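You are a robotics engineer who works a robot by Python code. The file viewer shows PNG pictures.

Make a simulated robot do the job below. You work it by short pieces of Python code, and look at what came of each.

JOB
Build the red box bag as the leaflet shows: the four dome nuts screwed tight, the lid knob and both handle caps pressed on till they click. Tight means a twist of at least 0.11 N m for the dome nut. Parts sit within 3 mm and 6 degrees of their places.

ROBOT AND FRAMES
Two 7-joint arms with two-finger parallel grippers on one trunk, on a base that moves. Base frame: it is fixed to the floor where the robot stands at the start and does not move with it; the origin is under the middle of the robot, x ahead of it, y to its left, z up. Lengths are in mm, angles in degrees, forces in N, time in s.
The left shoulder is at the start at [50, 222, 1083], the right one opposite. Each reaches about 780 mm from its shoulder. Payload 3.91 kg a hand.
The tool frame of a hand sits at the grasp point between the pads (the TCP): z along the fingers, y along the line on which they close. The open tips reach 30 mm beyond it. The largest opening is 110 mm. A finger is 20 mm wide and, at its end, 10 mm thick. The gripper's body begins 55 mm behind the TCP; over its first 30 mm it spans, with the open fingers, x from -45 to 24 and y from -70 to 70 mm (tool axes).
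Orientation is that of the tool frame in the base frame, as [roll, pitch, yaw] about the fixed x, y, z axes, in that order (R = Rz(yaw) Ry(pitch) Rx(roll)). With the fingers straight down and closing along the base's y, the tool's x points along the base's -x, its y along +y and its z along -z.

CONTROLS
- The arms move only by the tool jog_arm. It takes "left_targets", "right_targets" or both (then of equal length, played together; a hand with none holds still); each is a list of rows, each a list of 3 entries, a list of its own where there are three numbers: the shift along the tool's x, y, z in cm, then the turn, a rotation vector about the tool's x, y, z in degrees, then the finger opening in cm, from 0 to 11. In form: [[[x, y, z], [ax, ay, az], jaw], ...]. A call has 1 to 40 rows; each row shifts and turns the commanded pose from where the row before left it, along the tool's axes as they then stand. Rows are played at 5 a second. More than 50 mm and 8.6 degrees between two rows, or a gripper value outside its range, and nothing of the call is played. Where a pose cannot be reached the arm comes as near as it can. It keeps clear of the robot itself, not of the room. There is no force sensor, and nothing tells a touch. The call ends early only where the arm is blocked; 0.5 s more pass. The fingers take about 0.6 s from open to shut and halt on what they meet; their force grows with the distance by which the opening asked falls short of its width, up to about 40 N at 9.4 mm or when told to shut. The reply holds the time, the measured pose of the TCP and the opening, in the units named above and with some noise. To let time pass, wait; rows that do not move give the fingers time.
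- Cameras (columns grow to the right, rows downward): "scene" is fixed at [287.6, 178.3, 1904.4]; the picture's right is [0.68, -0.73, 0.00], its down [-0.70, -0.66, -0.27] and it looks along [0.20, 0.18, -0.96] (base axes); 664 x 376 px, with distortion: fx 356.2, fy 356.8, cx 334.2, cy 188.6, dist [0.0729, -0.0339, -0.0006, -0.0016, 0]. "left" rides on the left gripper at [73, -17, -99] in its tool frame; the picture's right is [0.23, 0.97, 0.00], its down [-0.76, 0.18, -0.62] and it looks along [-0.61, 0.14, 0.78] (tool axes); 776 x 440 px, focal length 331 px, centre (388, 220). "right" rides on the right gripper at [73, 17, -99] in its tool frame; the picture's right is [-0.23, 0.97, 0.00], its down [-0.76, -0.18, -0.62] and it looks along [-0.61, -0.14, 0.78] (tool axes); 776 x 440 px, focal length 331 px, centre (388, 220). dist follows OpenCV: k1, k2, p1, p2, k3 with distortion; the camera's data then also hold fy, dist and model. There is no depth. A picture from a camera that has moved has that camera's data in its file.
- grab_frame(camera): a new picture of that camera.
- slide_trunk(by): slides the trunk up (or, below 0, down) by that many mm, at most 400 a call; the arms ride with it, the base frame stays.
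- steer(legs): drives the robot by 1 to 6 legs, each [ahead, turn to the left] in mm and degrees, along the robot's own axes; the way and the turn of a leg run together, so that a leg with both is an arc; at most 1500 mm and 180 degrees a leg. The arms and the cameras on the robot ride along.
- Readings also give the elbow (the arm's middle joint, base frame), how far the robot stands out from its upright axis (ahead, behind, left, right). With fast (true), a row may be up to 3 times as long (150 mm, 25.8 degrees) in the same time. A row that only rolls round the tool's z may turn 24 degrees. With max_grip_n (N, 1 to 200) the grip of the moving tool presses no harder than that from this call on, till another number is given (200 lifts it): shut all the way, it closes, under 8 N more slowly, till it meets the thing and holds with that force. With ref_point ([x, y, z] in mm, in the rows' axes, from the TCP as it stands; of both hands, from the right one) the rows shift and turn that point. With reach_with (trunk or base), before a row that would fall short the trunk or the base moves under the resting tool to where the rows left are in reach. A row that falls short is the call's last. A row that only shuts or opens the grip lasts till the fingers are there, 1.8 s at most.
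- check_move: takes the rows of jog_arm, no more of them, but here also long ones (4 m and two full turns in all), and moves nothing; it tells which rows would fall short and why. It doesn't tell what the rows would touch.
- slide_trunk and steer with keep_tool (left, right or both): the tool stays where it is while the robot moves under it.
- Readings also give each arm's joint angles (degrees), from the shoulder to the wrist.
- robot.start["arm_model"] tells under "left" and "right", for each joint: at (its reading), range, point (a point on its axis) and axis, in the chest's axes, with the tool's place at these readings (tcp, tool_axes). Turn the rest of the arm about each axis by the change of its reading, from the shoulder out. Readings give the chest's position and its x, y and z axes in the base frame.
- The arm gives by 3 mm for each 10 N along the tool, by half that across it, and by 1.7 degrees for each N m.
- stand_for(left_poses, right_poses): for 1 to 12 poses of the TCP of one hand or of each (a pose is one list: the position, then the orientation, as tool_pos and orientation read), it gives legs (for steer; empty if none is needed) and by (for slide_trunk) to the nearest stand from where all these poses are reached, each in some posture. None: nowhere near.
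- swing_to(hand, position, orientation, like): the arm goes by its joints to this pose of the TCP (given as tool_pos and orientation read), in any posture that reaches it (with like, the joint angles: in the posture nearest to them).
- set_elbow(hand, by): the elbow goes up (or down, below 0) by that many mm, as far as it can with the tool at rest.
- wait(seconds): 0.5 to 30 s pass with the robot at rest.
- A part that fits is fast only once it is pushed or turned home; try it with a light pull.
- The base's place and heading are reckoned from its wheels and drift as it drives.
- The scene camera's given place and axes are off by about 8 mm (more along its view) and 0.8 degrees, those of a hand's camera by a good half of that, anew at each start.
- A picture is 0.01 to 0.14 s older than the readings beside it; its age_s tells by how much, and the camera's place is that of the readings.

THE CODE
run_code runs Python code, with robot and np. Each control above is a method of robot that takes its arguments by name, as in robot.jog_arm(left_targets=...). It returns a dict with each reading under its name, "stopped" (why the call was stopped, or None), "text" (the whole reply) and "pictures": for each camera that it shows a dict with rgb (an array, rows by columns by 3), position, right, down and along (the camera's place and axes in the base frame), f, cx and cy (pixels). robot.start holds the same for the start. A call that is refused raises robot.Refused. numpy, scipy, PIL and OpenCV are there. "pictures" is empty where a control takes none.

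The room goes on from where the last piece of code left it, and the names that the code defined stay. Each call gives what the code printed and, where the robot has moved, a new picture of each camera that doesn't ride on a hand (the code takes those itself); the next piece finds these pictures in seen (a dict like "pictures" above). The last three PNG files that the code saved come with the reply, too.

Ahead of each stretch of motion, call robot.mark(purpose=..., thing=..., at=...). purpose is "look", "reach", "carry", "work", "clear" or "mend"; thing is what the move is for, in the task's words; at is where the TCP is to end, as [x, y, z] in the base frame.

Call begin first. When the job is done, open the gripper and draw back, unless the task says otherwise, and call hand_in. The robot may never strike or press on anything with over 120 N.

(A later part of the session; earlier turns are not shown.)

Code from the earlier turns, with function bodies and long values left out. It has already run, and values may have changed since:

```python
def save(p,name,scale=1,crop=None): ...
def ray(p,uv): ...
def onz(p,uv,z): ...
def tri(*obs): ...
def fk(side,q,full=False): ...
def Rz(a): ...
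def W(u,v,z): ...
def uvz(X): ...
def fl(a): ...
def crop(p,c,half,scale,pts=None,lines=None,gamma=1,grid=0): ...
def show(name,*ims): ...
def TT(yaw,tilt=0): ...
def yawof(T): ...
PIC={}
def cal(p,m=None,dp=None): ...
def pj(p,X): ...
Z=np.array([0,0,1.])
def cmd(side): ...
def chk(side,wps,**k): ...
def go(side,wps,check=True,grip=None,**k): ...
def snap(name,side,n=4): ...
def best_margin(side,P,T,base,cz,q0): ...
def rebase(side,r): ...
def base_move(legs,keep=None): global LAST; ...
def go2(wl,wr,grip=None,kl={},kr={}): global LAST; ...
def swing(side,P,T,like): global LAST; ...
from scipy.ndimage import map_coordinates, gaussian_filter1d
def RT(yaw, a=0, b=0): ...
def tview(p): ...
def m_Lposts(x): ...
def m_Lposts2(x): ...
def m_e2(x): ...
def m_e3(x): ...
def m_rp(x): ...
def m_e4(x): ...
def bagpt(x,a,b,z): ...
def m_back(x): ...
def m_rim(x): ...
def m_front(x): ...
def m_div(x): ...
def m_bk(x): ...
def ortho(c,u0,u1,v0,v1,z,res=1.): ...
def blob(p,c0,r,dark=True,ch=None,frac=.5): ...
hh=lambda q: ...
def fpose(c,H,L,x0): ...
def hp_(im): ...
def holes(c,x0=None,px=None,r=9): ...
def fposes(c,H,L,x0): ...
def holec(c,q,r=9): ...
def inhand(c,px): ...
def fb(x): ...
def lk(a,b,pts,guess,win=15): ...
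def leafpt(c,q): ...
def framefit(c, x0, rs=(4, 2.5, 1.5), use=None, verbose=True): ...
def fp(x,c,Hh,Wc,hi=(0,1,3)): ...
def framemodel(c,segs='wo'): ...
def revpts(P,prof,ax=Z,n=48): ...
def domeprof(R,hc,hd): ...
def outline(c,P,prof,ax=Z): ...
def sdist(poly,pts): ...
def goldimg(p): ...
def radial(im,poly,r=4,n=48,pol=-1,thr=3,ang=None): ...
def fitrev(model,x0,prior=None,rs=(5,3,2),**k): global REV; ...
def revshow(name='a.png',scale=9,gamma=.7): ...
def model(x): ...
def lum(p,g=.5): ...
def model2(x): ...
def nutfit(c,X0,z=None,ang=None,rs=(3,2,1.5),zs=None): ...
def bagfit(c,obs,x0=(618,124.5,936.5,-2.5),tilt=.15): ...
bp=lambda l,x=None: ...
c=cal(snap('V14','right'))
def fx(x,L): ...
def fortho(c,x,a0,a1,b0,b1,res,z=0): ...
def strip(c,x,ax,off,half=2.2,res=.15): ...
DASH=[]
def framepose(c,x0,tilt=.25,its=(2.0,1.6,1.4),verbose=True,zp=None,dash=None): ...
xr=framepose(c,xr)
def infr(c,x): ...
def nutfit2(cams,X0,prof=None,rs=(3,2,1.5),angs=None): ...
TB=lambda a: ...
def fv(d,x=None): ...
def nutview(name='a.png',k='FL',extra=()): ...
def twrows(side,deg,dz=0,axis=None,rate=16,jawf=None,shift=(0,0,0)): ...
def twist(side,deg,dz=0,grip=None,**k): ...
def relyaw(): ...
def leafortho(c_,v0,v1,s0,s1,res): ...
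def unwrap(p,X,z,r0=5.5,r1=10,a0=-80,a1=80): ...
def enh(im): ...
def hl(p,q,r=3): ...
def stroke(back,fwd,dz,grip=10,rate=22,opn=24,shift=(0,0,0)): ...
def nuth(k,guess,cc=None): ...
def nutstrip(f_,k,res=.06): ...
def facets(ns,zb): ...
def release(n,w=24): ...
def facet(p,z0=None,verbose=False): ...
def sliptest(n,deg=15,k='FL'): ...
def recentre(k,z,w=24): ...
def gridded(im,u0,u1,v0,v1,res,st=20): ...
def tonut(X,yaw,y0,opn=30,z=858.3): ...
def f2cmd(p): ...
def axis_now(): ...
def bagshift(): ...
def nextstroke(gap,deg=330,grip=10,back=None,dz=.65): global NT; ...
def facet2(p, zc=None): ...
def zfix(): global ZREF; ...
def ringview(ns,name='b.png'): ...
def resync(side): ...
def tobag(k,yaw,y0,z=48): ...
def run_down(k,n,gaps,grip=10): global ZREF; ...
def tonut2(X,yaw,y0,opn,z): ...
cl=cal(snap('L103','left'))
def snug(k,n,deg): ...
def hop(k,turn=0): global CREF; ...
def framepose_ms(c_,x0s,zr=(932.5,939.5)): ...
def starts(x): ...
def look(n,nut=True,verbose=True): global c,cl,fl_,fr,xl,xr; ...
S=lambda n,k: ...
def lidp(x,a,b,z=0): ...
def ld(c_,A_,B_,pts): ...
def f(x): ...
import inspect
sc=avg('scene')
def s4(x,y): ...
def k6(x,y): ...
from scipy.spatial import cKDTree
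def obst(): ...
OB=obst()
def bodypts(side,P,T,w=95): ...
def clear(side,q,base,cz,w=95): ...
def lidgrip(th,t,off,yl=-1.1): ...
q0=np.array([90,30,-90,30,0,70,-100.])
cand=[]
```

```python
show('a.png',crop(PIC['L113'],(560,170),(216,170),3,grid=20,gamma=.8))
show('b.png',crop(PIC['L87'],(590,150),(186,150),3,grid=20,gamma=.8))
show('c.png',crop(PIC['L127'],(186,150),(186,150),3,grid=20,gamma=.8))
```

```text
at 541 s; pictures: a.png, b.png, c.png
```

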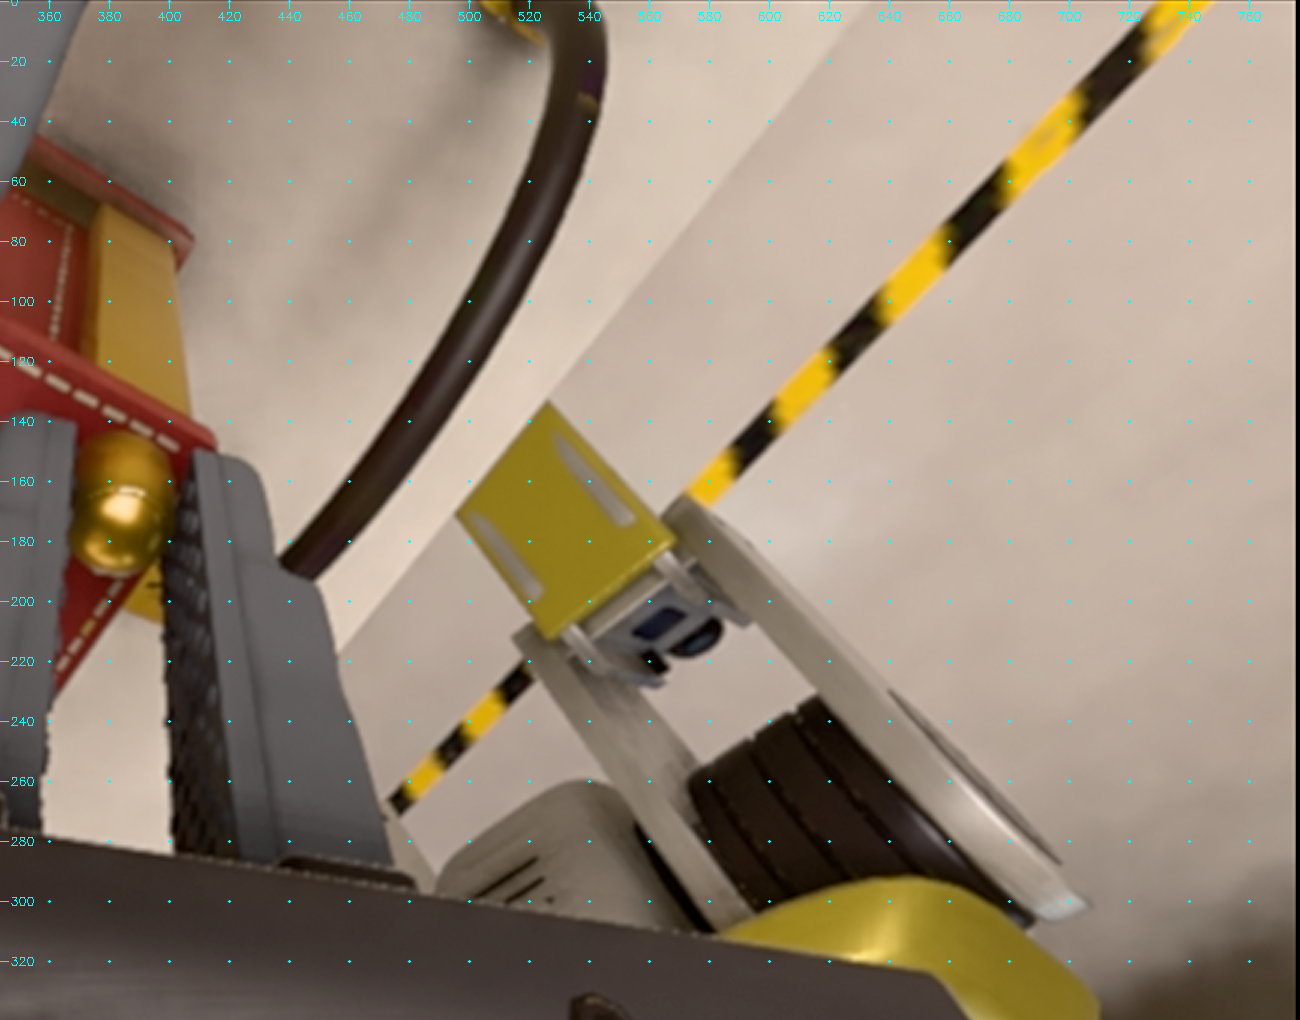

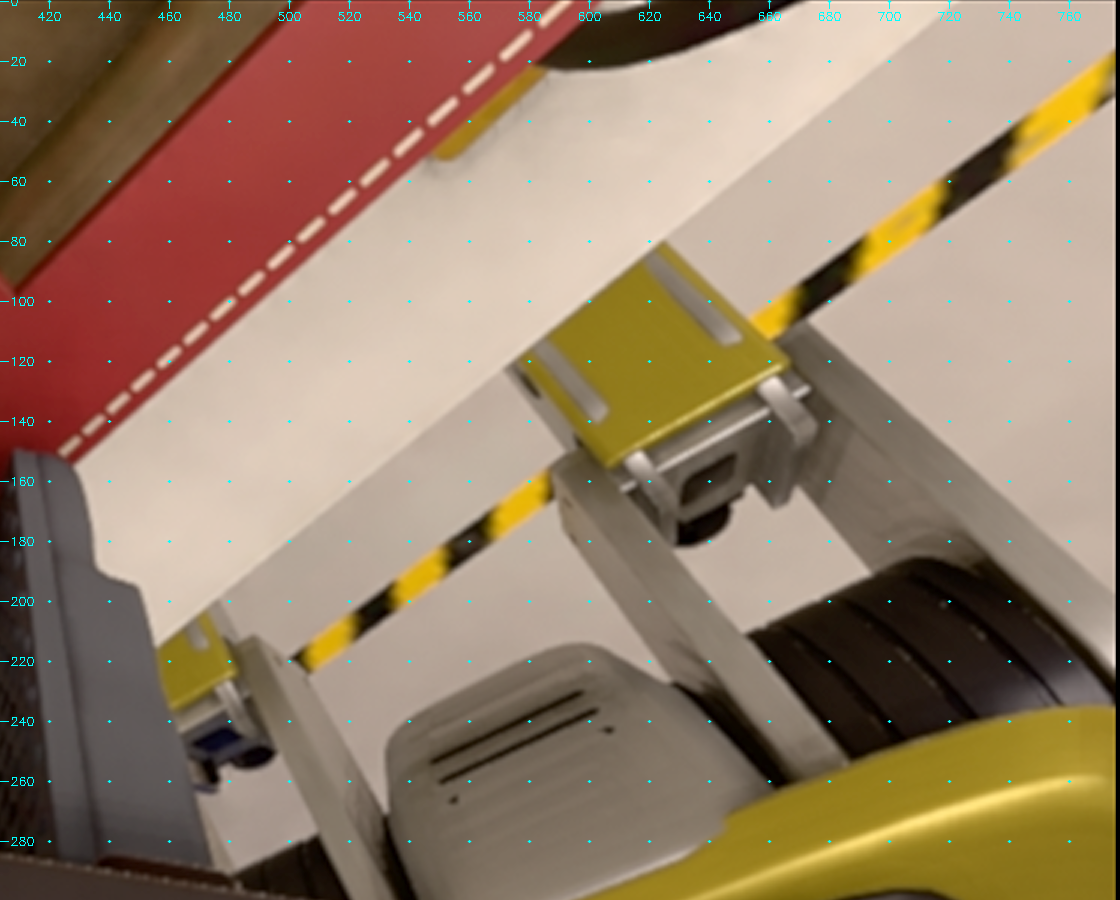

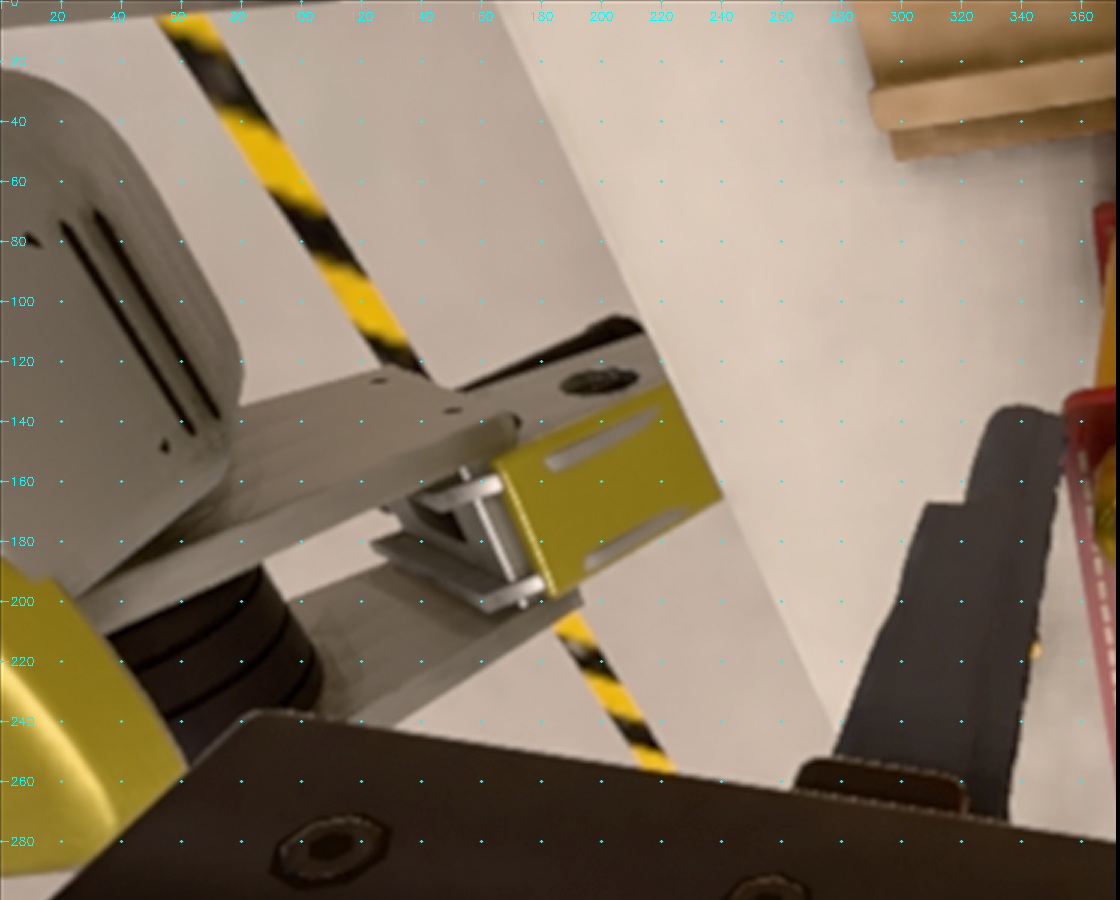

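```python
A_,B_,C_=cal(PIC['L113']),cal(PIC['L87']),cal(PIC['L127'])
def rb(X): return (Rz(14.2).T@(X-W(265.5,227.7,0))).round()
for nm,ob in [('thigh tip outer',[(A_,(573,165)),(B_,(672,107))]),('yellow corner',[(A_,(568,180)),(B_,(668,120))]),('yellow corner2',[(A_,(527,213)),(B_,(607,155))]),('thigh tip inner',[(A_,(514,211)),(B_,(588,153))])]:
    X,e=tri(*ob);print(nm,rb(X),e)
# outer plate top rear end, seen by L113 and scene
X,e=tri((A_,(705,302)),(sc,s4(770,600)));print('plate rear',rb(X),e)
for y in (-150,-160,-170):
    v=Rz(14.2).T@ray(A_,(705,302));o=Rz(14.2).T@(A_['position']-W(265.5,227.7,0));print((o+v*(y-o[1])/v[1]).round())
    v=Rz(14.2).T@ray(A_,(645,292));print('  pelvis',(o+v*(y+30-o[1])/v[1]).round())
X,e=tri((A_,(650,295)),(B_,(765,238)));print('pelvis corner',rb(X),e)
```

```text
thigh tip outer [  48. -167.  684.] [0.0, 0.0]
yellow corner [  51. -152.  704.] [0.0, 0.0]
yellow corner2 [ 48. -86. 703.] [0.0, 0.0]
thigh tip inner [ 52. -72. 686.] [0.1, 0.2]
plate rear [-105. -157.  830.] [6.6, 2.4]
[-330. -150.  720.]
  pelvis [-108. -120.  787.]
[-166. -160.  801.]
  pelvis [ -42. -130.  825.]
[  -1. -170.  881.]
  pelvis [  24. -140.  863.]
pelvis corner [  -7. -137.  846.] [4.5, 5.3]
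at 541 s; pictures: none, as the robot has not moved
```

```python
def lidgrip(th,t,off,yl=-1.1,zt=825.,ctr=(1059.4,327)):
    T=TT(-90+yl-th,-t);C=W(*ctr,0)+RT(yl)@np.array([0,off,zt])
    return C-T@np.array([-9,0,29]),T
for hd in (55,60,65):
  for th in (2,4,6):
    for t,off in ((55,-3),(55,-15),(50,-15)):
        P,T=lidgrip(th,t,off);cz=1065
        sh=W(265.5,227.7,cz)+Rz(hd+24.2)@np.array([52,-222,0])
        d=np.linalg.norm(P-190*T[:,2]-sh)
        if d<584:
            res=best_margin('right',P,T,(265.5,227.7,hd),cz,q0)
            print(hd,th,t,off,round(d),res[0],res[4],clear('right',np.array(res[0]),(265.5,227.7,hd),cz))
```

```text
55 2 55 -3 583 [76, 62, -102, 20, -11, 71, -94] [770, 118, 1023] [('fore-leaf', 1), ('hand-strut', 21), ('up-bag', 33), ('wrist-table', 36)]
55 2 55 -15 582 [76, 64, -103, 20, -10, 72, -95] [770, 111, 1024] [('fore-leaf', 15), ('hand-strut', 30), ('up-bag', 34), ('wrist-table', 38)]
55 2 50 -15 581 [80, 64, -107, 23, -15, 70, -91] [771, 110, 1034] [('fore-leaf', 7), ('hand-strut', 26), ('up-bag', 41), ('wrist-table', 42)]
55 4 55 -3 577 [78, 66, -105, 28, -11, 65, -93] [770, 99, 1031] [('fore-leaf', 12), ('hand-strut', 18), ('wrist-table', 33), ('up-bag', 39)]
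55 4 55 -15 576 [78, 68, -105, 28, -10, 66, -93] [769, 92, 1032] [('fore-leaf', 26), ('hand-strut', 29), ('wrist-table', 38), ('up-bag', 40)]
55 4 50 -15 575 [82, 67, -108, 30, -16, 65, -89] [770, 95, 1041] [('fore-leaf', 12), ('hand-strut', 22), ('wrist-table', 42), ('up-bag', 45)]
55 6 55 -3 571 [79, 69, -106, 34, -11, 60, -91] [768, 86, 1037] [('hand-strut', 15), ('fore-leaf', 19), ('wrist-table', 31), ('up-bag', 42)]
55 6 55 -15 571 [79, 70, -105, 34, -11, 61, -92] [767, 79, 1037] [('hand-strut', 20), ('fore-leaf', 25), ('wrist-table', 36), ('up-bag', 43)]
55 6 50 -15 570 [84, 70, -109, 35, -18, 61, -87] [768, 83, 1045] [('fore-leaf', 20), ('hand-strut', 24), ('wrist-table', 45), ('up-bag', 49)]
60 2 55 -3 576 [75, 73, -104, 29, -8, 68, -95] [775, 107, 1034] [('fore-leaf', 8), ('hand-strut', 19), ('wrist-table', 32), ('up-bag', 40)]
60 2 55 -15 576 [75, 74, -104, 29, -8, 69, -96] [774, 101, 1034] [('fore-leaf', 15), ('hand-strut', 23), ('wrist-table', 34), ('up-bag', 41)]
60 2 50 -15 574 [80, 75, -107, 31, -16, 67, -92] [775, 102, 1043] [('fore-leaf', 15), ('hand-strut', 31), ('wrist-table', 41), ('up-bag', 47)]
60 4 55 -3 570 [77, 76, -105, 34, -9, 63, -94] [773, 94, 1039] [('fore-leaf', 17), ('hand-strut', 22), ('wrist-table', 36), ('up-bag', 45)]
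60 4 55 -15 570 [76, 77, -105, 34, -9, 64, -95] [771, 88, 1040] [('fore-leaf', 26), ('hand-strut', 26), ('wrist-table', 32), ('up-bag', 45)]
60 4 50 -15 569 [81, 77, -107, 36, -17, 63, -89] [772, 90, 1046] [('fore-leaf', 17), ('hand-strut', 24), ('wrist-table', 40), ('up-bag', 49)]
60 6 55 -3 564 [78, 78, -105, 39, -10, 59, -92] [770, 84, 1043] [('hand-strut', 18), ('fore-leaf', 19), ('wrist-table', 36), ('up-bag', 47)]
60 6 55 -15 565 [77, 79, -105, 39, -10, 60, -93] [769, 78, 1044] [('hand-strut', 18), ('fore-leaf', 27), ('wrist-table', 31), ('up-bag', 47)]
60 6 50 -15 563 [82, 79, -107, 40, -19, 60, -87] [770, 80, 1049] [('fore-leaf', 20), ('hand-strut', 21), ('wrist-table', 40), ('up-bag', 51)]
65 2 55 -3 572 [73, 82, -105, 33, -5, 67, -97] [777, 109, 1042] [('fore-leaf', 11), ('hand-strut', 23), ('wrist-table', 34), ('up-bag', 47)]
65 2 55 -15 573 [72, 83, -105, 33, -4, 68, -98] [776, 104, 1042] [('fore-leaf', 19), ('hand-strut', 28), ('wrist-table', 34), ('up-bag', 47)]
65 2 50 -15 570 [78, 83, -105, 35, -14, 67, -93] [776, 103, 1048] [('fore-leaf', 9), ('hand-strut', 27), ('wrist-table', 46), ('up-bag', 51)]
65 4 55 -3 566 [74, 84, -105, 38, -6, 63, -96] [774, 98, 1047] [('fore-leaf', 14), ('hand-strut', 17), ('wrist-table', 33), ('up-bag', 49)]
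65 4 55 -15 567 [74, 85, -105, 38, -5, 64, -97] [773, 93, 1047] [('fore-leaf', 21), ('hand-strut', 22), ('wrist-table', 36), ('up-bag', 50)]
65 4 50 -15 564 [78, 85, -105, 39, -16, 63, -90] [773, 93, 1051] [('fore-leaf', 14), ('hand-strut', 23), ('wrist-table', 40), ('up-bag', 52)]
65 6 55 -3 560 [75, 86, -105, 42, -7, 59, -94] [772, 88, 1050] [('hand-strut', 16), ('fore-leaf', 17), ('wrist-table', 33), ('wrist-strut', 51)]
65 6 55 -15 561 [75, 87, -105, 42, -6, 60, -95] [770, 83, 1051] [('hand-strut', 19), ('fore-leaf', 24), ('wrist-table', 37), ('up-bag', 53)]
65 6 50 -15 559 [78, 87, -104, 43, -18, 60, -88] [770, 84, 1053] [('fore-leaf', 17), ('hand-strut', 19), ('wrist-table', 40), ('wrist-strut', 53)]
at 541 s; pictures: none, as the robot has not moved
```

```python
PW=W(790,25,1000);TW=TT(-95,-55)
qq=np.array(LAST['right_joint angles'])
for hd in (-10,5,20,35,50,60):
    res=best_margin('right',PW,TW,(265.5,227.7,hd),1162,qq);qq=np.array(res[0]);print(hd,res,clear('right',qq,(265.5,227.7,hd),1162)[:2])
res=best_margin('right',PW,TW,(265.5,227.7,60),1065,qq);qq=np.array(res[0]);print(res,clear('right',qq,(265.5,227.7,60),1065)[:2])
PG,TG=lidgrip(4,55,-8);print(uvz(PG))
for P in [W(900,50,960),W(1010,110,920),W(1045,190,885),PG+W(0,-30,20),PG]:
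    res=best_margin('right',P,TG,(265.5,227.7,60),1065,qq);qq=np.array(res[0]);print(res,clear('right',qq,(265.5,227.7,60),1065)[:3])
Pl,Tl=cmd('left');print(uvz(Pl),yawof(Tl))
wl=[(Pl+Z*26,Tl,26,14)]+[(W(577+(619-577)*s,214.5+(262-214.5)*s,996+(1045-996)*min(1,s*2)),TT(-271+181*s),26+10*s) for s in (.25,.5,.75,1)]
Pr_,Tr_=cmd('right')
wr=[(Pr_+W(0,-4,34),TT(-92.7,-83),0,14),(W(680,0,1015),TT(-94,-70),40),(PW,TW,92)]
print(chk('left',wl,ang=8.3)[1][:300]);print(chk('right',wr,step=25,ang=4)[1][:300])
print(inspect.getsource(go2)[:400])
```

```text
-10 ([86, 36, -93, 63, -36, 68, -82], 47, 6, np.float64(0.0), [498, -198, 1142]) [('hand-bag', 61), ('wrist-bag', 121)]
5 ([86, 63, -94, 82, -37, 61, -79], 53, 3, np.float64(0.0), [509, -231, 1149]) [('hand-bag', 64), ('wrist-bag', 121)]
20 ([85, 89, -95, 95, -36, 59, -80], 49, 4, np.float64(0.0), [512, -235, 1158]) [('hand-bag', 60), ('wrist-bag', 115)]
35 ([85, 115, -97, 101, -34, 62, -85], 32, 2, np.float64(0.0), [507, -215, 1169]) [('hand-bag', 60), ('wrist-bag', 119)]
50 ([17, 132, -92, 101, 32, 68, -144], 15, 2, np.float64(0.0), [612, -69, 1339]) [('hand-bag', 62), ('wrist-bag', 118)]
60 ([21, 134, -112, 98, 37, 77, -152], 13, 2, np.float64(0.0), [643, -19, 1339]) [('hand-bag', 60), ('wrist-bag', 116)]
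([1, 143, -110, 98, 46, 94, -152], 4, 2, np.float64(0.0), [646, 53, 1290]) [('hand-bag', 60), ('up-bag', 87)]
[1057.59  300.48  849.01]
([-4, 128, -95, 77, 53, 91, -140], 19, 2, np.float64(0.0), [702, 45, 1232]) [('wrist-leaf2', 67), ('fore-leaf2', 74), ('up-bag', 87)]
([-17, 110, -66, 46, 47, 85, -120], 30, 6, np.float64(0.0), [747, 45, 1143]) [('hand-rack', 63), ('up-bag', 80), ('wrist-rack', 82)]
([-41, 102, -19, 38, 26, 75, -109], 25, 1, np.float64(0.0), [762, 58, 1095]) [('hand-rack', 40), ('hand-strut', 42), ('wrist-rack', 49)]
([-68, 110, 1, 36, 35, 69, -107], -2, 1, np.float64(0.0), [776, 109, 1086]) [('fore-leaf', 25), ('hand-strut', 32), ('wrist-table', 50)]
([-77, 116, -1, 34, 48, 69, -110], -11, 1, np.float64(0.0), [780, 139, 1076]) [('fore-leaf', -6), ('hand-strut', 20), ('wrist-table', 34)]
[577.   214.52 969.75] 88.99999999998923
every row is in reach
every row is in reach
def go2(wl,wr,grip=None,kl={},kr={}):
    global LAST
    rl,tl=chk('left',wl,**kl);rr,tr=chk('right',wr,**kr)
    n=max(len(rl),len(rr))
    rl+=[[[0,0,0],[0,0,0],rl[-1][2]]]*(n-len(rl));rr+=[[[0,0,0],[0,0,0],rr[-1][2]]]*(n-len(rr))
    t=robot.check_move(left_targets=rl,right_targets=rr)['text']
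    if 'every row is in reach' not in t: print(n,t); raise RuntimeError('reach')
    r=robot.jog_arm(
at 541 s; pictures: scene
```

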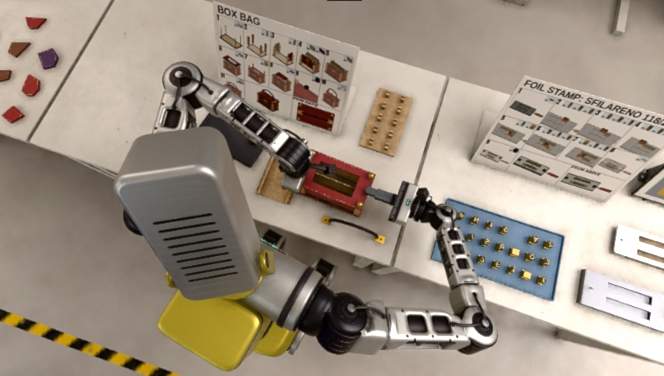

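```python
PW1=W(750,10,1020)
wr=[(Pr_+W(0,-4,34),TT(-92.7,-83),0,14),(W(670,-2,1012),TT(-94,-70),40),(PW1,TT(-95,-55),92)]
robot.mark(purpose='clear',thing='dome nut and top frame',at=fl(W(619,262,1045)))
r=go2(wl,wr,kl=dict(ang=8.3,smooth=1),kr=dict(step=14,ang=2.2,smooth=2))
look(131)
robot.mark(purpose='reach',thing='lid',at=fl(PG))
r=base_move([[0,40]],keep='right')
print(r['text'][:200])
save(c,'a.png',1.5);save(cl,'b.png',1.5)
```

```text
left cmd [619.0, 262.0, 1045.0] yaw -90.0 | cam-cmd [-1.2, 2.1, -0.0] rd-cmd [-0.3, 1.1, -0.4] rot [-0.1, -0.19, 0.24] w 35.2 q [112, 36, -98, 121, 108, -85, 3] elb [612.0, 552.0, 1251.0] cz 1158.5 t 545.9 
right cmd [750.0, 10.0, 1020.0] yaw -95.0 | cam-cmd [1.3, 0.4, 1.9] rd-cmd [-0.5, -1.1, -1.0] rot [0.13, 0.03, -0.02] w 92.2 q [83, 46, -85, 78, -42, 68, -74] elb [464.0, -234.0, 1136.0] cz 1158.5 t 545.9 
frame [617.92 126.17 936.85  -3.08   0.01   0.16] n 91 91 mad 0.09 0.15
frame [616.47 124.49 936.09  -3.38   0.02   0.02] n 33 27 mad 0.06 0.17
R tip [138.76 -90.23  58.32] L tcp [ -6.03 138.19 108.75] axis [ 0.19 -0.09]
robot [272.3  223.63] 30.500000000000004 None
left cmd [511.3, 482.1, 1044.9] yaw -49.3 | cam-cmd [0.0, 0.1, 0.7] rd-cmd [-0.0, -0.1, -0.7] rot [0.0, 0.0, 0.0] w 35.2 q [113, 36, -98, 120, 108, -85, 3] elb [323.0, 699.0, 1252.0] cz 1157.8 t 552.3 
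right cmd [751.8, 11.9, 1019.9] yaw -94.7 | cam-cmd [0.5, -0.2, -0.1] rd-cmd [-0.5, 0.2, 0.1] rot [0.0, 0.0, -0.0] w 92.2 q [80, 116, -90, 108, -33, 62, -82] elb [469.0, -232.0, 1174.0] cz 1157.8 t 552.3 
clock: 552.3
left_tool_pos: [268.8, 649.2, 1044.2]
left_orientation: [180.0, 0.2, 154.9]
left_gripper_width: 35.2
left_joint angles: [112.8, 35.6, -98.4, 120.4, 108.5, -85.1, 2.9]
left_elbow: [8.0, 77
at 552 s; pictures: scene, a.png, b.png
```

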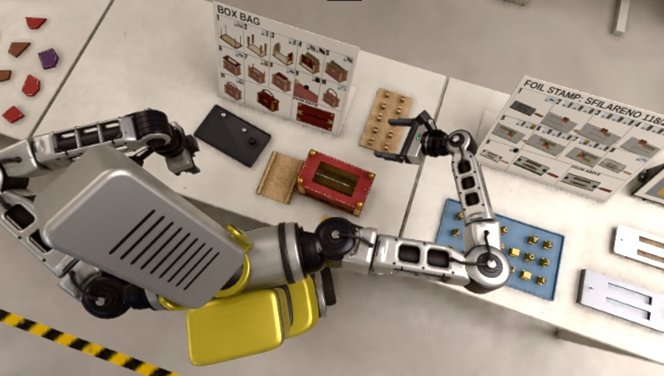

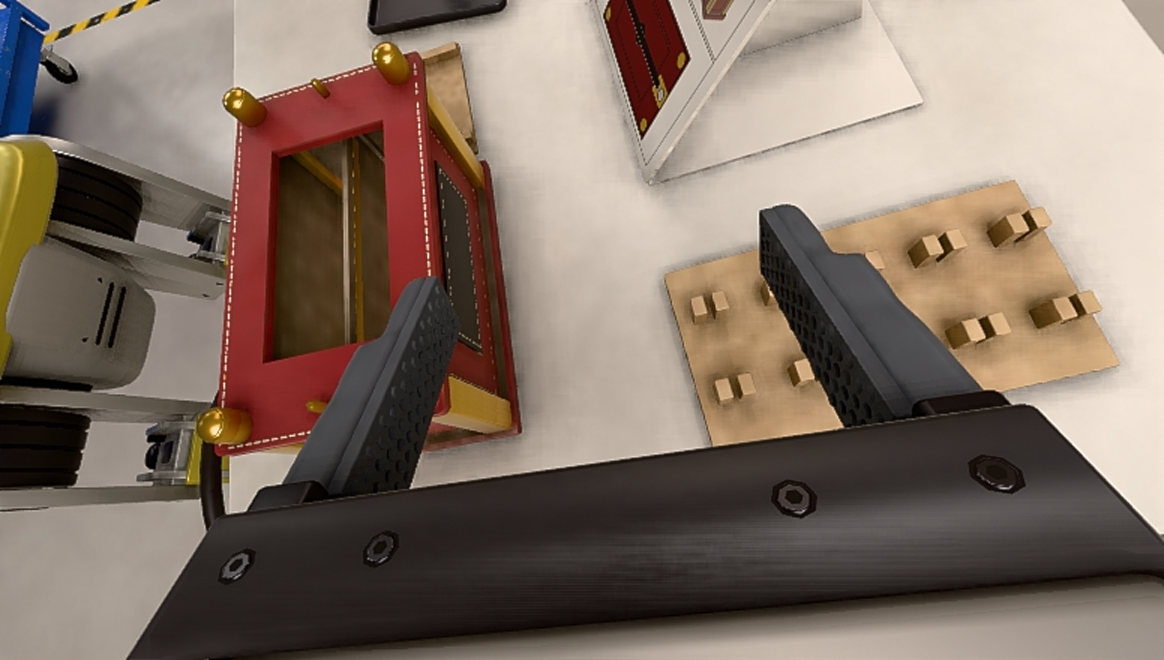

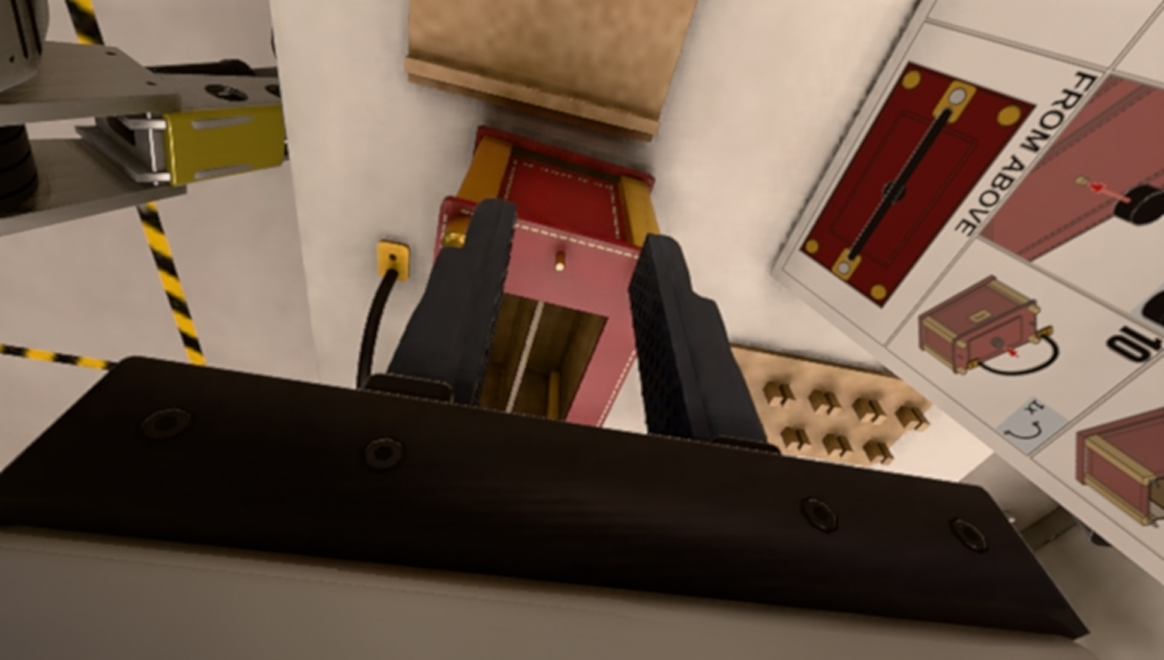

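```python
c=cal(snap('V132','right'));x_=framepose_ms(c,starts(xr)+[xr+np.array([a,b,0,0,0,0]) for a in (-3,0,3) for b in (-3,0,3)],(930,945))
PW2=W(980,85,1025)
r=go('right',[(W(860,35,1025),TG),(PW2,TG)],step=40,smooth=2)
c=cal(snap('V133','right'));save(c,'a.png',1.5)
```

```text
frame [618.49 125.24 937.03  -3.03   0.02   0.11] n 91 91 mad 0.1 0.12
right cmd [980.0, 85.0, 1025.0] yaw -95.1 | cam-cmd [1.0, 1.5, 0.7] rd-cmd [-0.4, 1.0, -1.7] rot [0.1, -0.22, 0.03] w 92.2 q [81, 65, -80, 44, -40, 78, -83] elb [680.0, -94.0, 1139.0] cz 1157.8 t 554.4
at 554 s; pictures: scene, a.png
```

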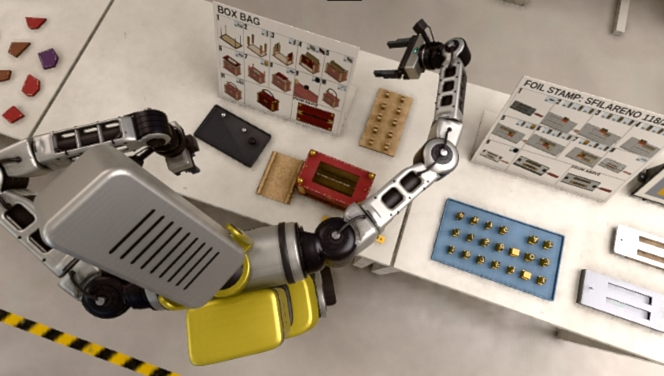

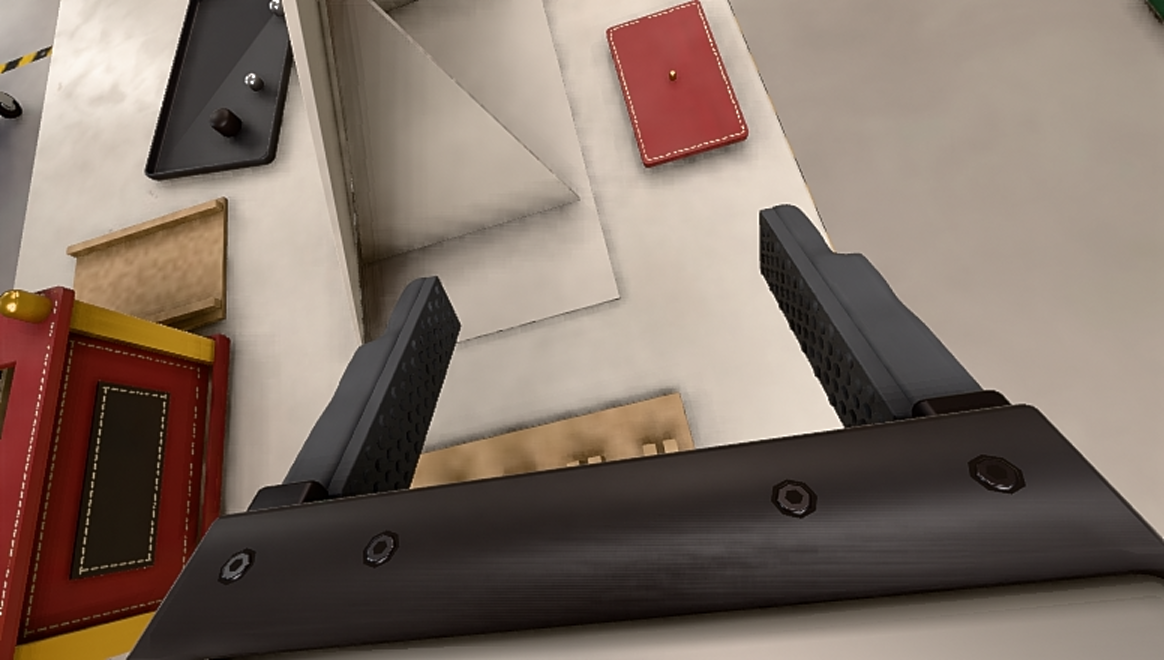

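```python
im=gridded(ortho(c,1000,1120,240,410,831.8,.2),1000,1120,240,410,.2)
show('a.png',im,crop(c,(450,58),(58,58),6))
print('strut tip',uvz(onz(c,np.array([578,199])/1.5,824.5)).round(),'base corner',uvz(onz(c,np.array([619,297])/1.5,824.5)).round(),'leaf foot',uvz(onz(c,np.array([362,343])/1.5,822)).round())
p131=cal(PIC['V131'])
print('leaf foot',uvz(onz(p131,np.array([648,183])/1.5,821)).round())
for px in [(700,105),(770,5)]:
    v=uvz(ray(p131,np.array(px)/1.5));o=uvz(p131['position']);n=np.array([.866,0,-.5]);t=(np.array([792,0,821])-o)@n/(v@n);print((o+v*t).round())
```

```text
strut tip [971. 254. 824.] base corner [982. 171. 824.] leaf foot [789. 190. 822.]
leaf foot [792. 174. 821.]
[828. 175. 883.]
[860. 174. 939.]
at 554 s; pictures: a.png
```

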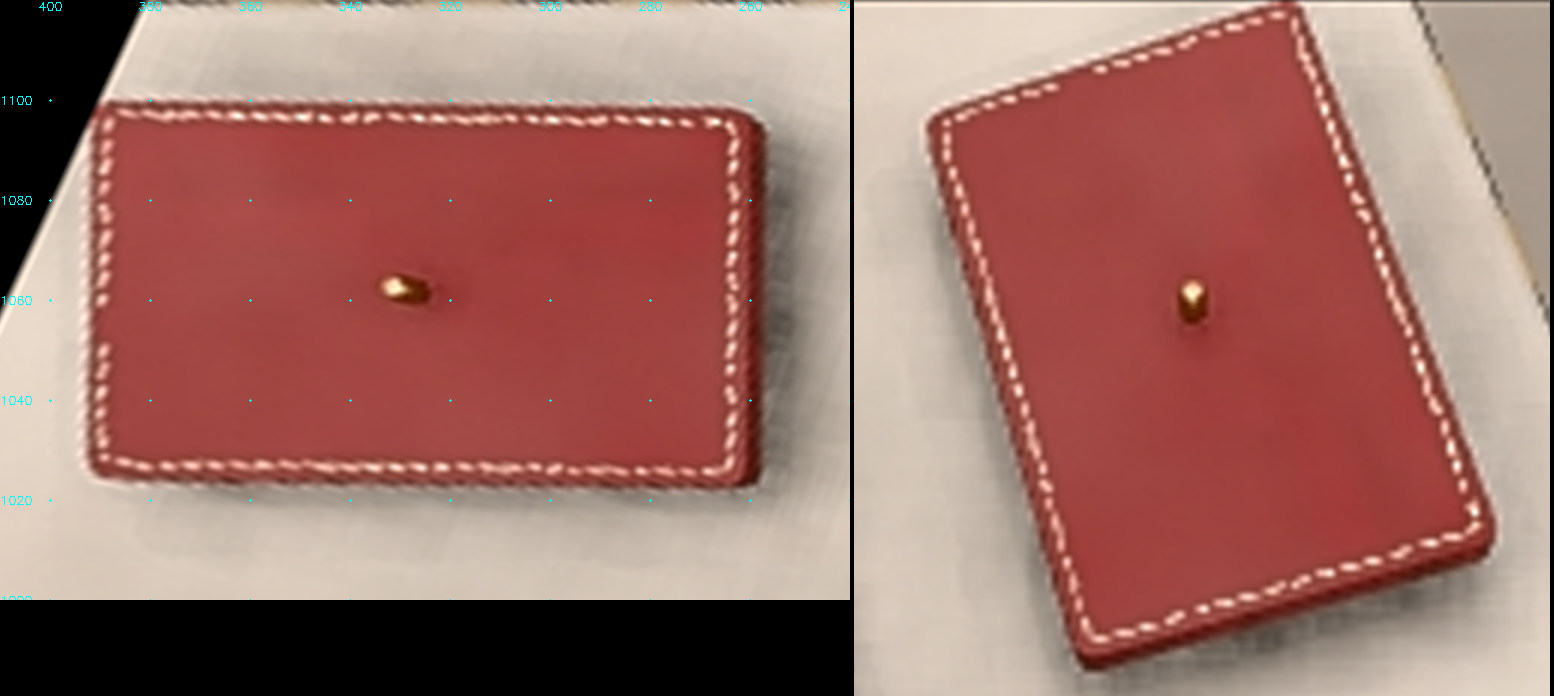

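```python
PG,TG=lidgrip(3.5,55,-8,yl=-.7,ctr=(1061.3,326.3))
robot.mark(purpose='reach',thing='lid',at=fl(PG))
r=base_move([[0,27]],keep='right')
print(r['stopped'],r['stands out'])
```

```text
robot [268.04 223.9 ] 46.2 stopped in leg 1: the robot was blocked (the scanner: something stands in the base's way); the commanded pose is now the measured one
left cmd [432.0, 538.2, 1045.7] yaw -33.4 | cam-cmd [-1.4, 0.1, 0.2] rd-cmd [1.4, -0.1, -0.2] rot [0.0, 0.0, 0.0] w 35.2 q [112, 36, -98, 121, 108, -85, 3] elb [191.0, 696.0, 1252.0] cz 1159.1 t 559.8 STOP stopped in leg 1: the robot was blocked (the scanner: something stands in the base's way); the commanded pose is now the measured one
right cmd [980.5, 85.8, 1024.5] yaw -94.9 | cam-cmd [0.9, -0.1, 0.8] rd-cmd [-0.9, 0.1, -0.8] rot [0.0, -0.0, 0.0] w 92.2 q [73, 93, -81, 56, -30, 75, -86] elb [679.0, -95.0, 1161.0] cz 1159.1 t 559.8 STOP stopped in leg 1: the robot was blocked (the scanner: something stands in the base's way); the commanded pose is now the measured one
stopped in leg 1: the robot was blocked (the scanner: something stands in the base's way); the commanded pose is now the measured one [450.0, 293.0, 441.0, 766.0]
at 560 s; pictures: scene
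```

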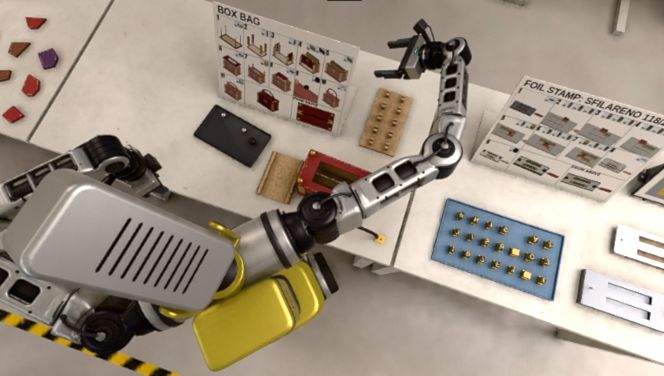

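```python
BS=(268.,223.9,46.2)
chp=np.array(LAST['chest position']);print(uvz(chp),LAST['robot x, y, heading'])
for cz in (1070,1045):
  for th in (6,8,10):
    for t,off in ((55,-8),(55,-18),(51,-18)):
        P,T=lidgrip(th,t,off,yl=-.7,ctr=(1061.3,326.3))
        sh=W(BS[0],BS[1],cz)+Rz(BS[2]+24.2)@np.array([52.4,-222,0])
        d=np.linalg.norm(P-190*T[:,2]-sh)
        if d<586:
            res=best_margin('right',P,T,(BS[0]+1.7,BS[1]+1.7,BS[2]),cz,q0)
            print(cz,th,t,off,round(d),res[0],res[4],clear('right',np.array(res[0]),(BS[0]+1.7,BS[1]+1.7,BS[2]),cz))
```

```text
[ 267.66  225.5  1159.1 ] [152.7, 314.1, 70.4]
1070 8 55 -8 582 [79, 52, -106, 22, -12, 62, -90] [759, 94, 1027] [('fore-leaf', 17), ('hand-strut', 18), ('wrist-table', 33), ('up-bag', 35)]
1070 8 55 -18 582 [79, 53, -106, 23, -11, 63, -90] [759, 86, 1028] [('hand-strut', 18), ('fore-leaf', 22), ('wrist-table', 34), ('up-bag', 36)]
1070 8 51 -18 582 [81, 53, -107, 23, -17, 63, -86] [760, 91, 1034] [('fore-leaf', 20), ('hand-strut', 25), ('wrist-table', 40), ('up-bag', 41)]
1070 10 55 -8 577 [81, 55, -107, 29, -12, 57, -88] [759, 78, 1034] [('hand-strut', 18), ('fore-leaf', 21), ('wrist-table', 38), ('up-bag', 42)]
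1070 10 55 -18 576 [81, 57, -107, 30, -12, 57, -88] [758, 71, 1035] [('hand-strut', 23), ('fore-leaf', 33), ('wrist-table', 39), ('up-bag', 42)]
1070 10 51 -18 576 [83, 56, -110, 30, -16, 58, -84] [760, 77, 1042] [('hand-strut', 20), ('fore-leaf', 25), ('wrist-table', 39), ('up-bag', 46)]
1045 6 55 -8 584 [82, 51, -104, 19, -15, 67, -88] [761, 99, 1011] [('fore-leaf', 14), ('up-bag', 18), ('hand-strut', 23), ('wrist-table', 40)]
1045 6 55 -18 583 [82, 53, -106, 21, -13, 67, -89] [761, 92, 1013] [('up-bag', 18), ('hand-strut', 24), ('fore-leaf', 26), ('wrist-table', 35)]
1045 6 51 -18 583 [84, 52, -108, 21, -18, 67, -86] [762, 96, 1019] [('fore-leaf', 17), ('up-bag', 23), ('hand-strut', 24), ('wrist-table', 38)]
1045 8 55 -8 578 [84, 55, -108, 28, -14, 61, -86] [761, 80, 1019] [('hand-strut', 16), ('fore-leaf', 23), ('up-bag', 23), ('wrist-table', 34)]
1045 8 55 -18 578 [84, 56, -108, 29, -14, 62, -87] [760, 73, 1020] [('hand-strut', 16), ('up-bag', 24), ('fore-leaf', 28), ('wrist-table', 33)]
1045 8 51 -18 578 [76, 56, -79, 28, -44, 65, -78] [758, 75, 1005] [('up-bag', 12), ('hand-strut', 24), ('fore-leaf', 29), ('wrist-table', 37)]
1045 10 55 -8 572 [85, 57, -109, 34, -15, 56, -84] [759, 67, 1024] [('hand-strut', 11), ('fore-leaf', 23), ('up-bag', 26), ('wrist-table', 30)]
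1045 10 55 -18 572 [85, 59, -109, 34, -15, 57, -85] [758, 61, 1025] [('hand-strut', 19), ('up-bag', 27), ('wrist-table', 31), ('fore-leaf', 38)]
1045 10 51 -18 572 [88, 58, -112, 34, -18, 58, -81] [760, 68, 1031] [('hand-strut', 18), ('fore-leaf', 29), ('up-bag', 32), ('wrist-table', 40)]
at 560 s; pictures: none, as the robot has not moved
```

```python
PG,TG=lidgrip(9,54,-12,yl=-.7,ctr=(1061.3,326.3))
print(uvz(PG))
robot.mark(purpose='reach',thing='lid',at=fl(PG))
r=robot.slide_trunk(by=-99);LAST=r
for s_ in ('left','right'): rebase(s_,r)
if r['stopped']: raise RuntimeError(r['stopped'])
wp=[(W(1025,150,905),TG,96),(PG+W(-6,-62,32),TG,96)]
rows,t=chk('right',wp,step=30,smooth=1);print(t)
r=go('right',wp,step=30,smooth=1)
c=cal(snap('V134','right'));save(c,'a.png',1.5)
print(clear('right',np.array(r['right_joint angles']),(BS[0]+1.7,BS[1]+1.7,BS[2]),r['chest position'][2]))
```

```text
[1058.09  296.39  849.33]
left cmd [433.9, 538.6, 947.0] yaw -33.4 | cam-cmd [-0.2, 0.5, -0.1] rd-cmd [0.2, -0.5, 0.1] rot [0.0, 0.0, 0.0] w 35.2 q [112, 36, -98, 121, 108, -85, 3] elb [193.0, 695.0, 1154.0] cz 1061.1 t 561.6 
right cmd [981.2, 85.4, 926.4] yaw -95.0 | cam-cmd [1.2, 0.2, -0.2] rd-cmd [-1.2, -0.2, 0.2] rot [-0.0, -0.0, 0.0] w 92.2 q [75, 93, -83, 56, -30, 75, -86] elb [678.0, -96.0, 1060.0] cz 1061.1 t 561.6 
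every row is in reach
right cmd [1052.1, 234.4, 881.3] yaw -99.7 | cam-cmd [-0.4, -0.3, 1.0] rd-cmd [-0.4, -1.8, 0.9] rot [0.06, 0.28, 0.17] w 95.1 q [75, 66, -80, 37, -37, 65, -80] elb [746.0, 21.0, 1030.0] cz 1061.1 t 563.4 
[('hand-strut', 32), ('up-bag', 34), ('fore-bag', 66), ('wrist-table', 69)]
at 563 s; pictures: scene, a.png
```

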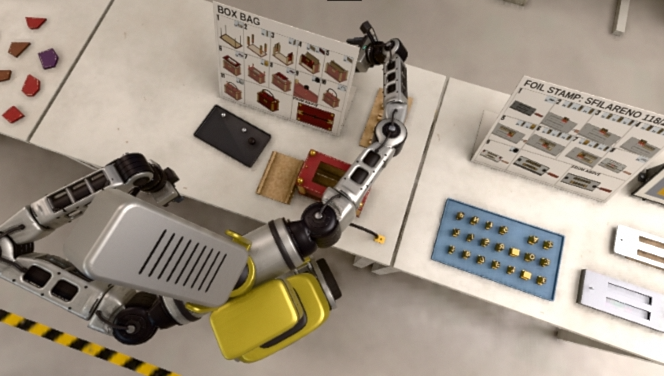

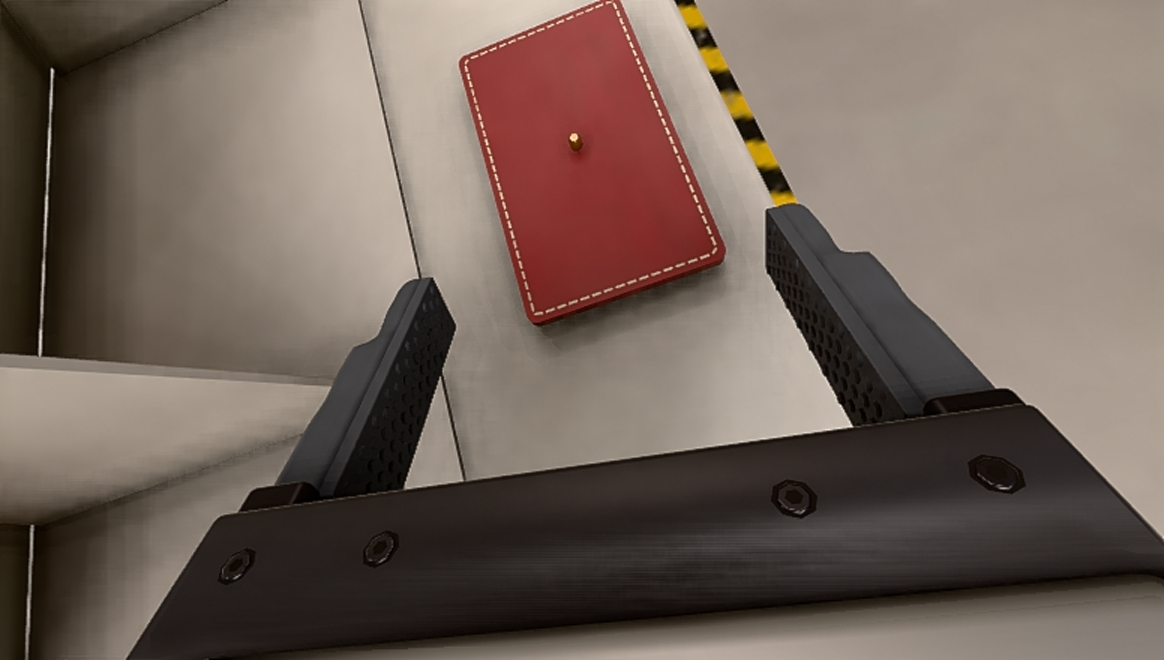

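```python
print(sorted(set((a,round(o,2)) for a,o,t in DASH)),[round(t,2) for a,o,t in DASH if a==1 and o>0][:4],[round(t,2) for a,o,t in DASH if a==0 and o>0][:4],len(DASH))
xL=np.array([1061.3,326.3,831.8,-.7,0,0])
show('a.png',fortho(c,xL,-45,45,-72,72,.1))
def ridge(c_,x,ax,off,t0,t1,half=2.5):
    g=c_['rgb'][...,1].astype(float);e=np.array([0,1.,0]) if ax==1 else np.array([1.,0,0]);n=np.array([1.,0,0]) if ax==1 else np.array([0,1.,0])
    out=[]
    for t in np.arange(t0+4.5,t1-4.4,9):
        s_=np.linspace(-4.5,4.5,37);d_=np.arange(-half,half+.01,.05);q=pj(c_,fx(x,e*t+n*off+s_[:,None,None]*e+d_[None,:,None]*n))
        if q[...,1].min()<1 or q[...,1].max()>438: continue
        pr=map_coordinates(g,[q[...,1],q[...,0]],order=1).mean(0);inn=slice(int(len(pr)*.2),int(len(pr)*.8));k=int(np.argmax(pr[inn]))+inn.start
        lv=pr[k]-.5*(pr[k]-max(pr[:k].min(),pr[k:].min()));a=b=k
        if pr[k]-lv<5: continue
        while a>0 and pr[a-1]>lv:a-=1
        while b<len(pr)-1 and pr[b+1]>lv:b+=1
        w=pr[a:b+1]-lv;out.append((t,off+(w*d_[a:b+1]).sum()/w.sum()))
    return np.array(out)
for ax,off,L in [(1,35,63),(1,-35,63),(0,63,35),(0,-63,35)]:
    o=ridge(c,xL,ax,off,-L,L);print(ax,off,len(o),np.polyfit(o[:,0],o[:,1],1).round(4))
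```

```text
[(0, -99.5), (0, 99.5), (1, -54.45), (1, 54.45)] [np.float64(-93.65), np.float64(-89.13), np.float64(-84.61), np.float64(-80.09)] [np.float64(-46.37), np.float64(-41.85), np.float64(-37.33), np.float64(-32.81)] 128
1 35 13 [-0.   36.72]
Traceback (most recent call last):
  File "code211", line 19, in <module>
    o=ridge(c,xL,ax,off,-L,L);print(ax,off,len(o),np.polyfit(o[:,0],o[:,1],1).round(4))
                                                             ~^^^^^
IndexError: too many indices for array: array is 1-dimensional, but 2 were indexed
at 563 s; pictures: a.png
```

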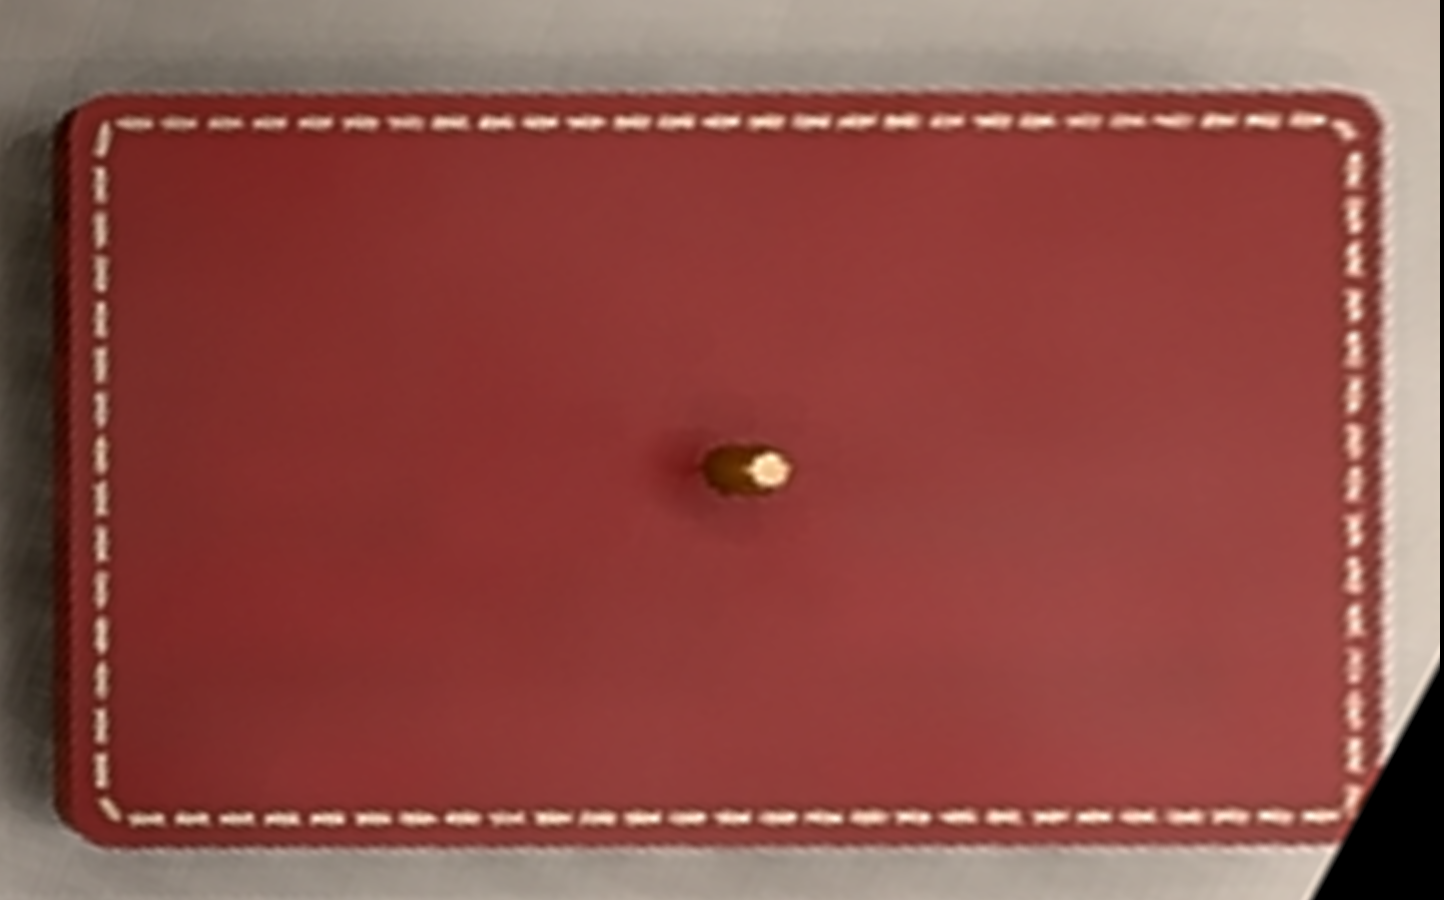

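```python
xL=np.array([1061.3+1.95,326.3+.7,831.8,-.7,0,0])
sides={}
for ax,off,L in [(1,34.75,63),(1,-34.75,63),(0,62.6,35),(0,-62.6,35)]:
    o=ridge(c,xL,ax,off,-L,L);pf=np.polyfit(o[:,0],o[:,1],1)
    e=np.array([0,1.,0]) if ax==1 else np.array([1.,0,0]);n=np.array([1.,0,0]) if ax==1 else np.array([0,1.,0])
    s_=np.arange(-L+5,L-7,.05);q=pj(c,fx(xL,s_[:,None]*e+np.polyval(pf,s_)[:,None]*n));g=map_coordinates(c['rgb'][...,1].astype(float),[q[:,1],q[:,0]],order=1);g-=gaussian_filter1d(g,60)
    ps=np.arange(4.3,4.8,.002);zz=[(g*np.exp(2j*np.pi*s_/p)).mean() for p in ps];k=np.argmax(np.abs(zz));ph=np.angle(zz[k])/2/np.pi*ps[k]
    sides[(ax,np.sign(off))]=(pf,ps[k],ph);print(ax,off,len(o),pf.round(4),ps[k].round(3),ph.round(2))
w_=LAST['right_gripper_width']
pts=[pj(c,c['P']+c['T']@np.array([x,s*w_/2,30])) for x in (-10,10) for s in (-1,1)]
show('a.png',crop(c,(290,205),30,10,pts=pts,gamma=.6),crop(c,(520,160),30,10,pts=pts,gamma=.6))
```

```text
1 34.75 13 [-0.   34.78] 4.512 0.6
1 -34.75 14 [ -0.   -34.79] 4.514 -0.61
0 62.6 7 [ 0.   62.67] 4.492 1.5
0 -62.6 7 [  0.   -62.65] 4.51 -1.54
at 563 s; pictures: a.png
```

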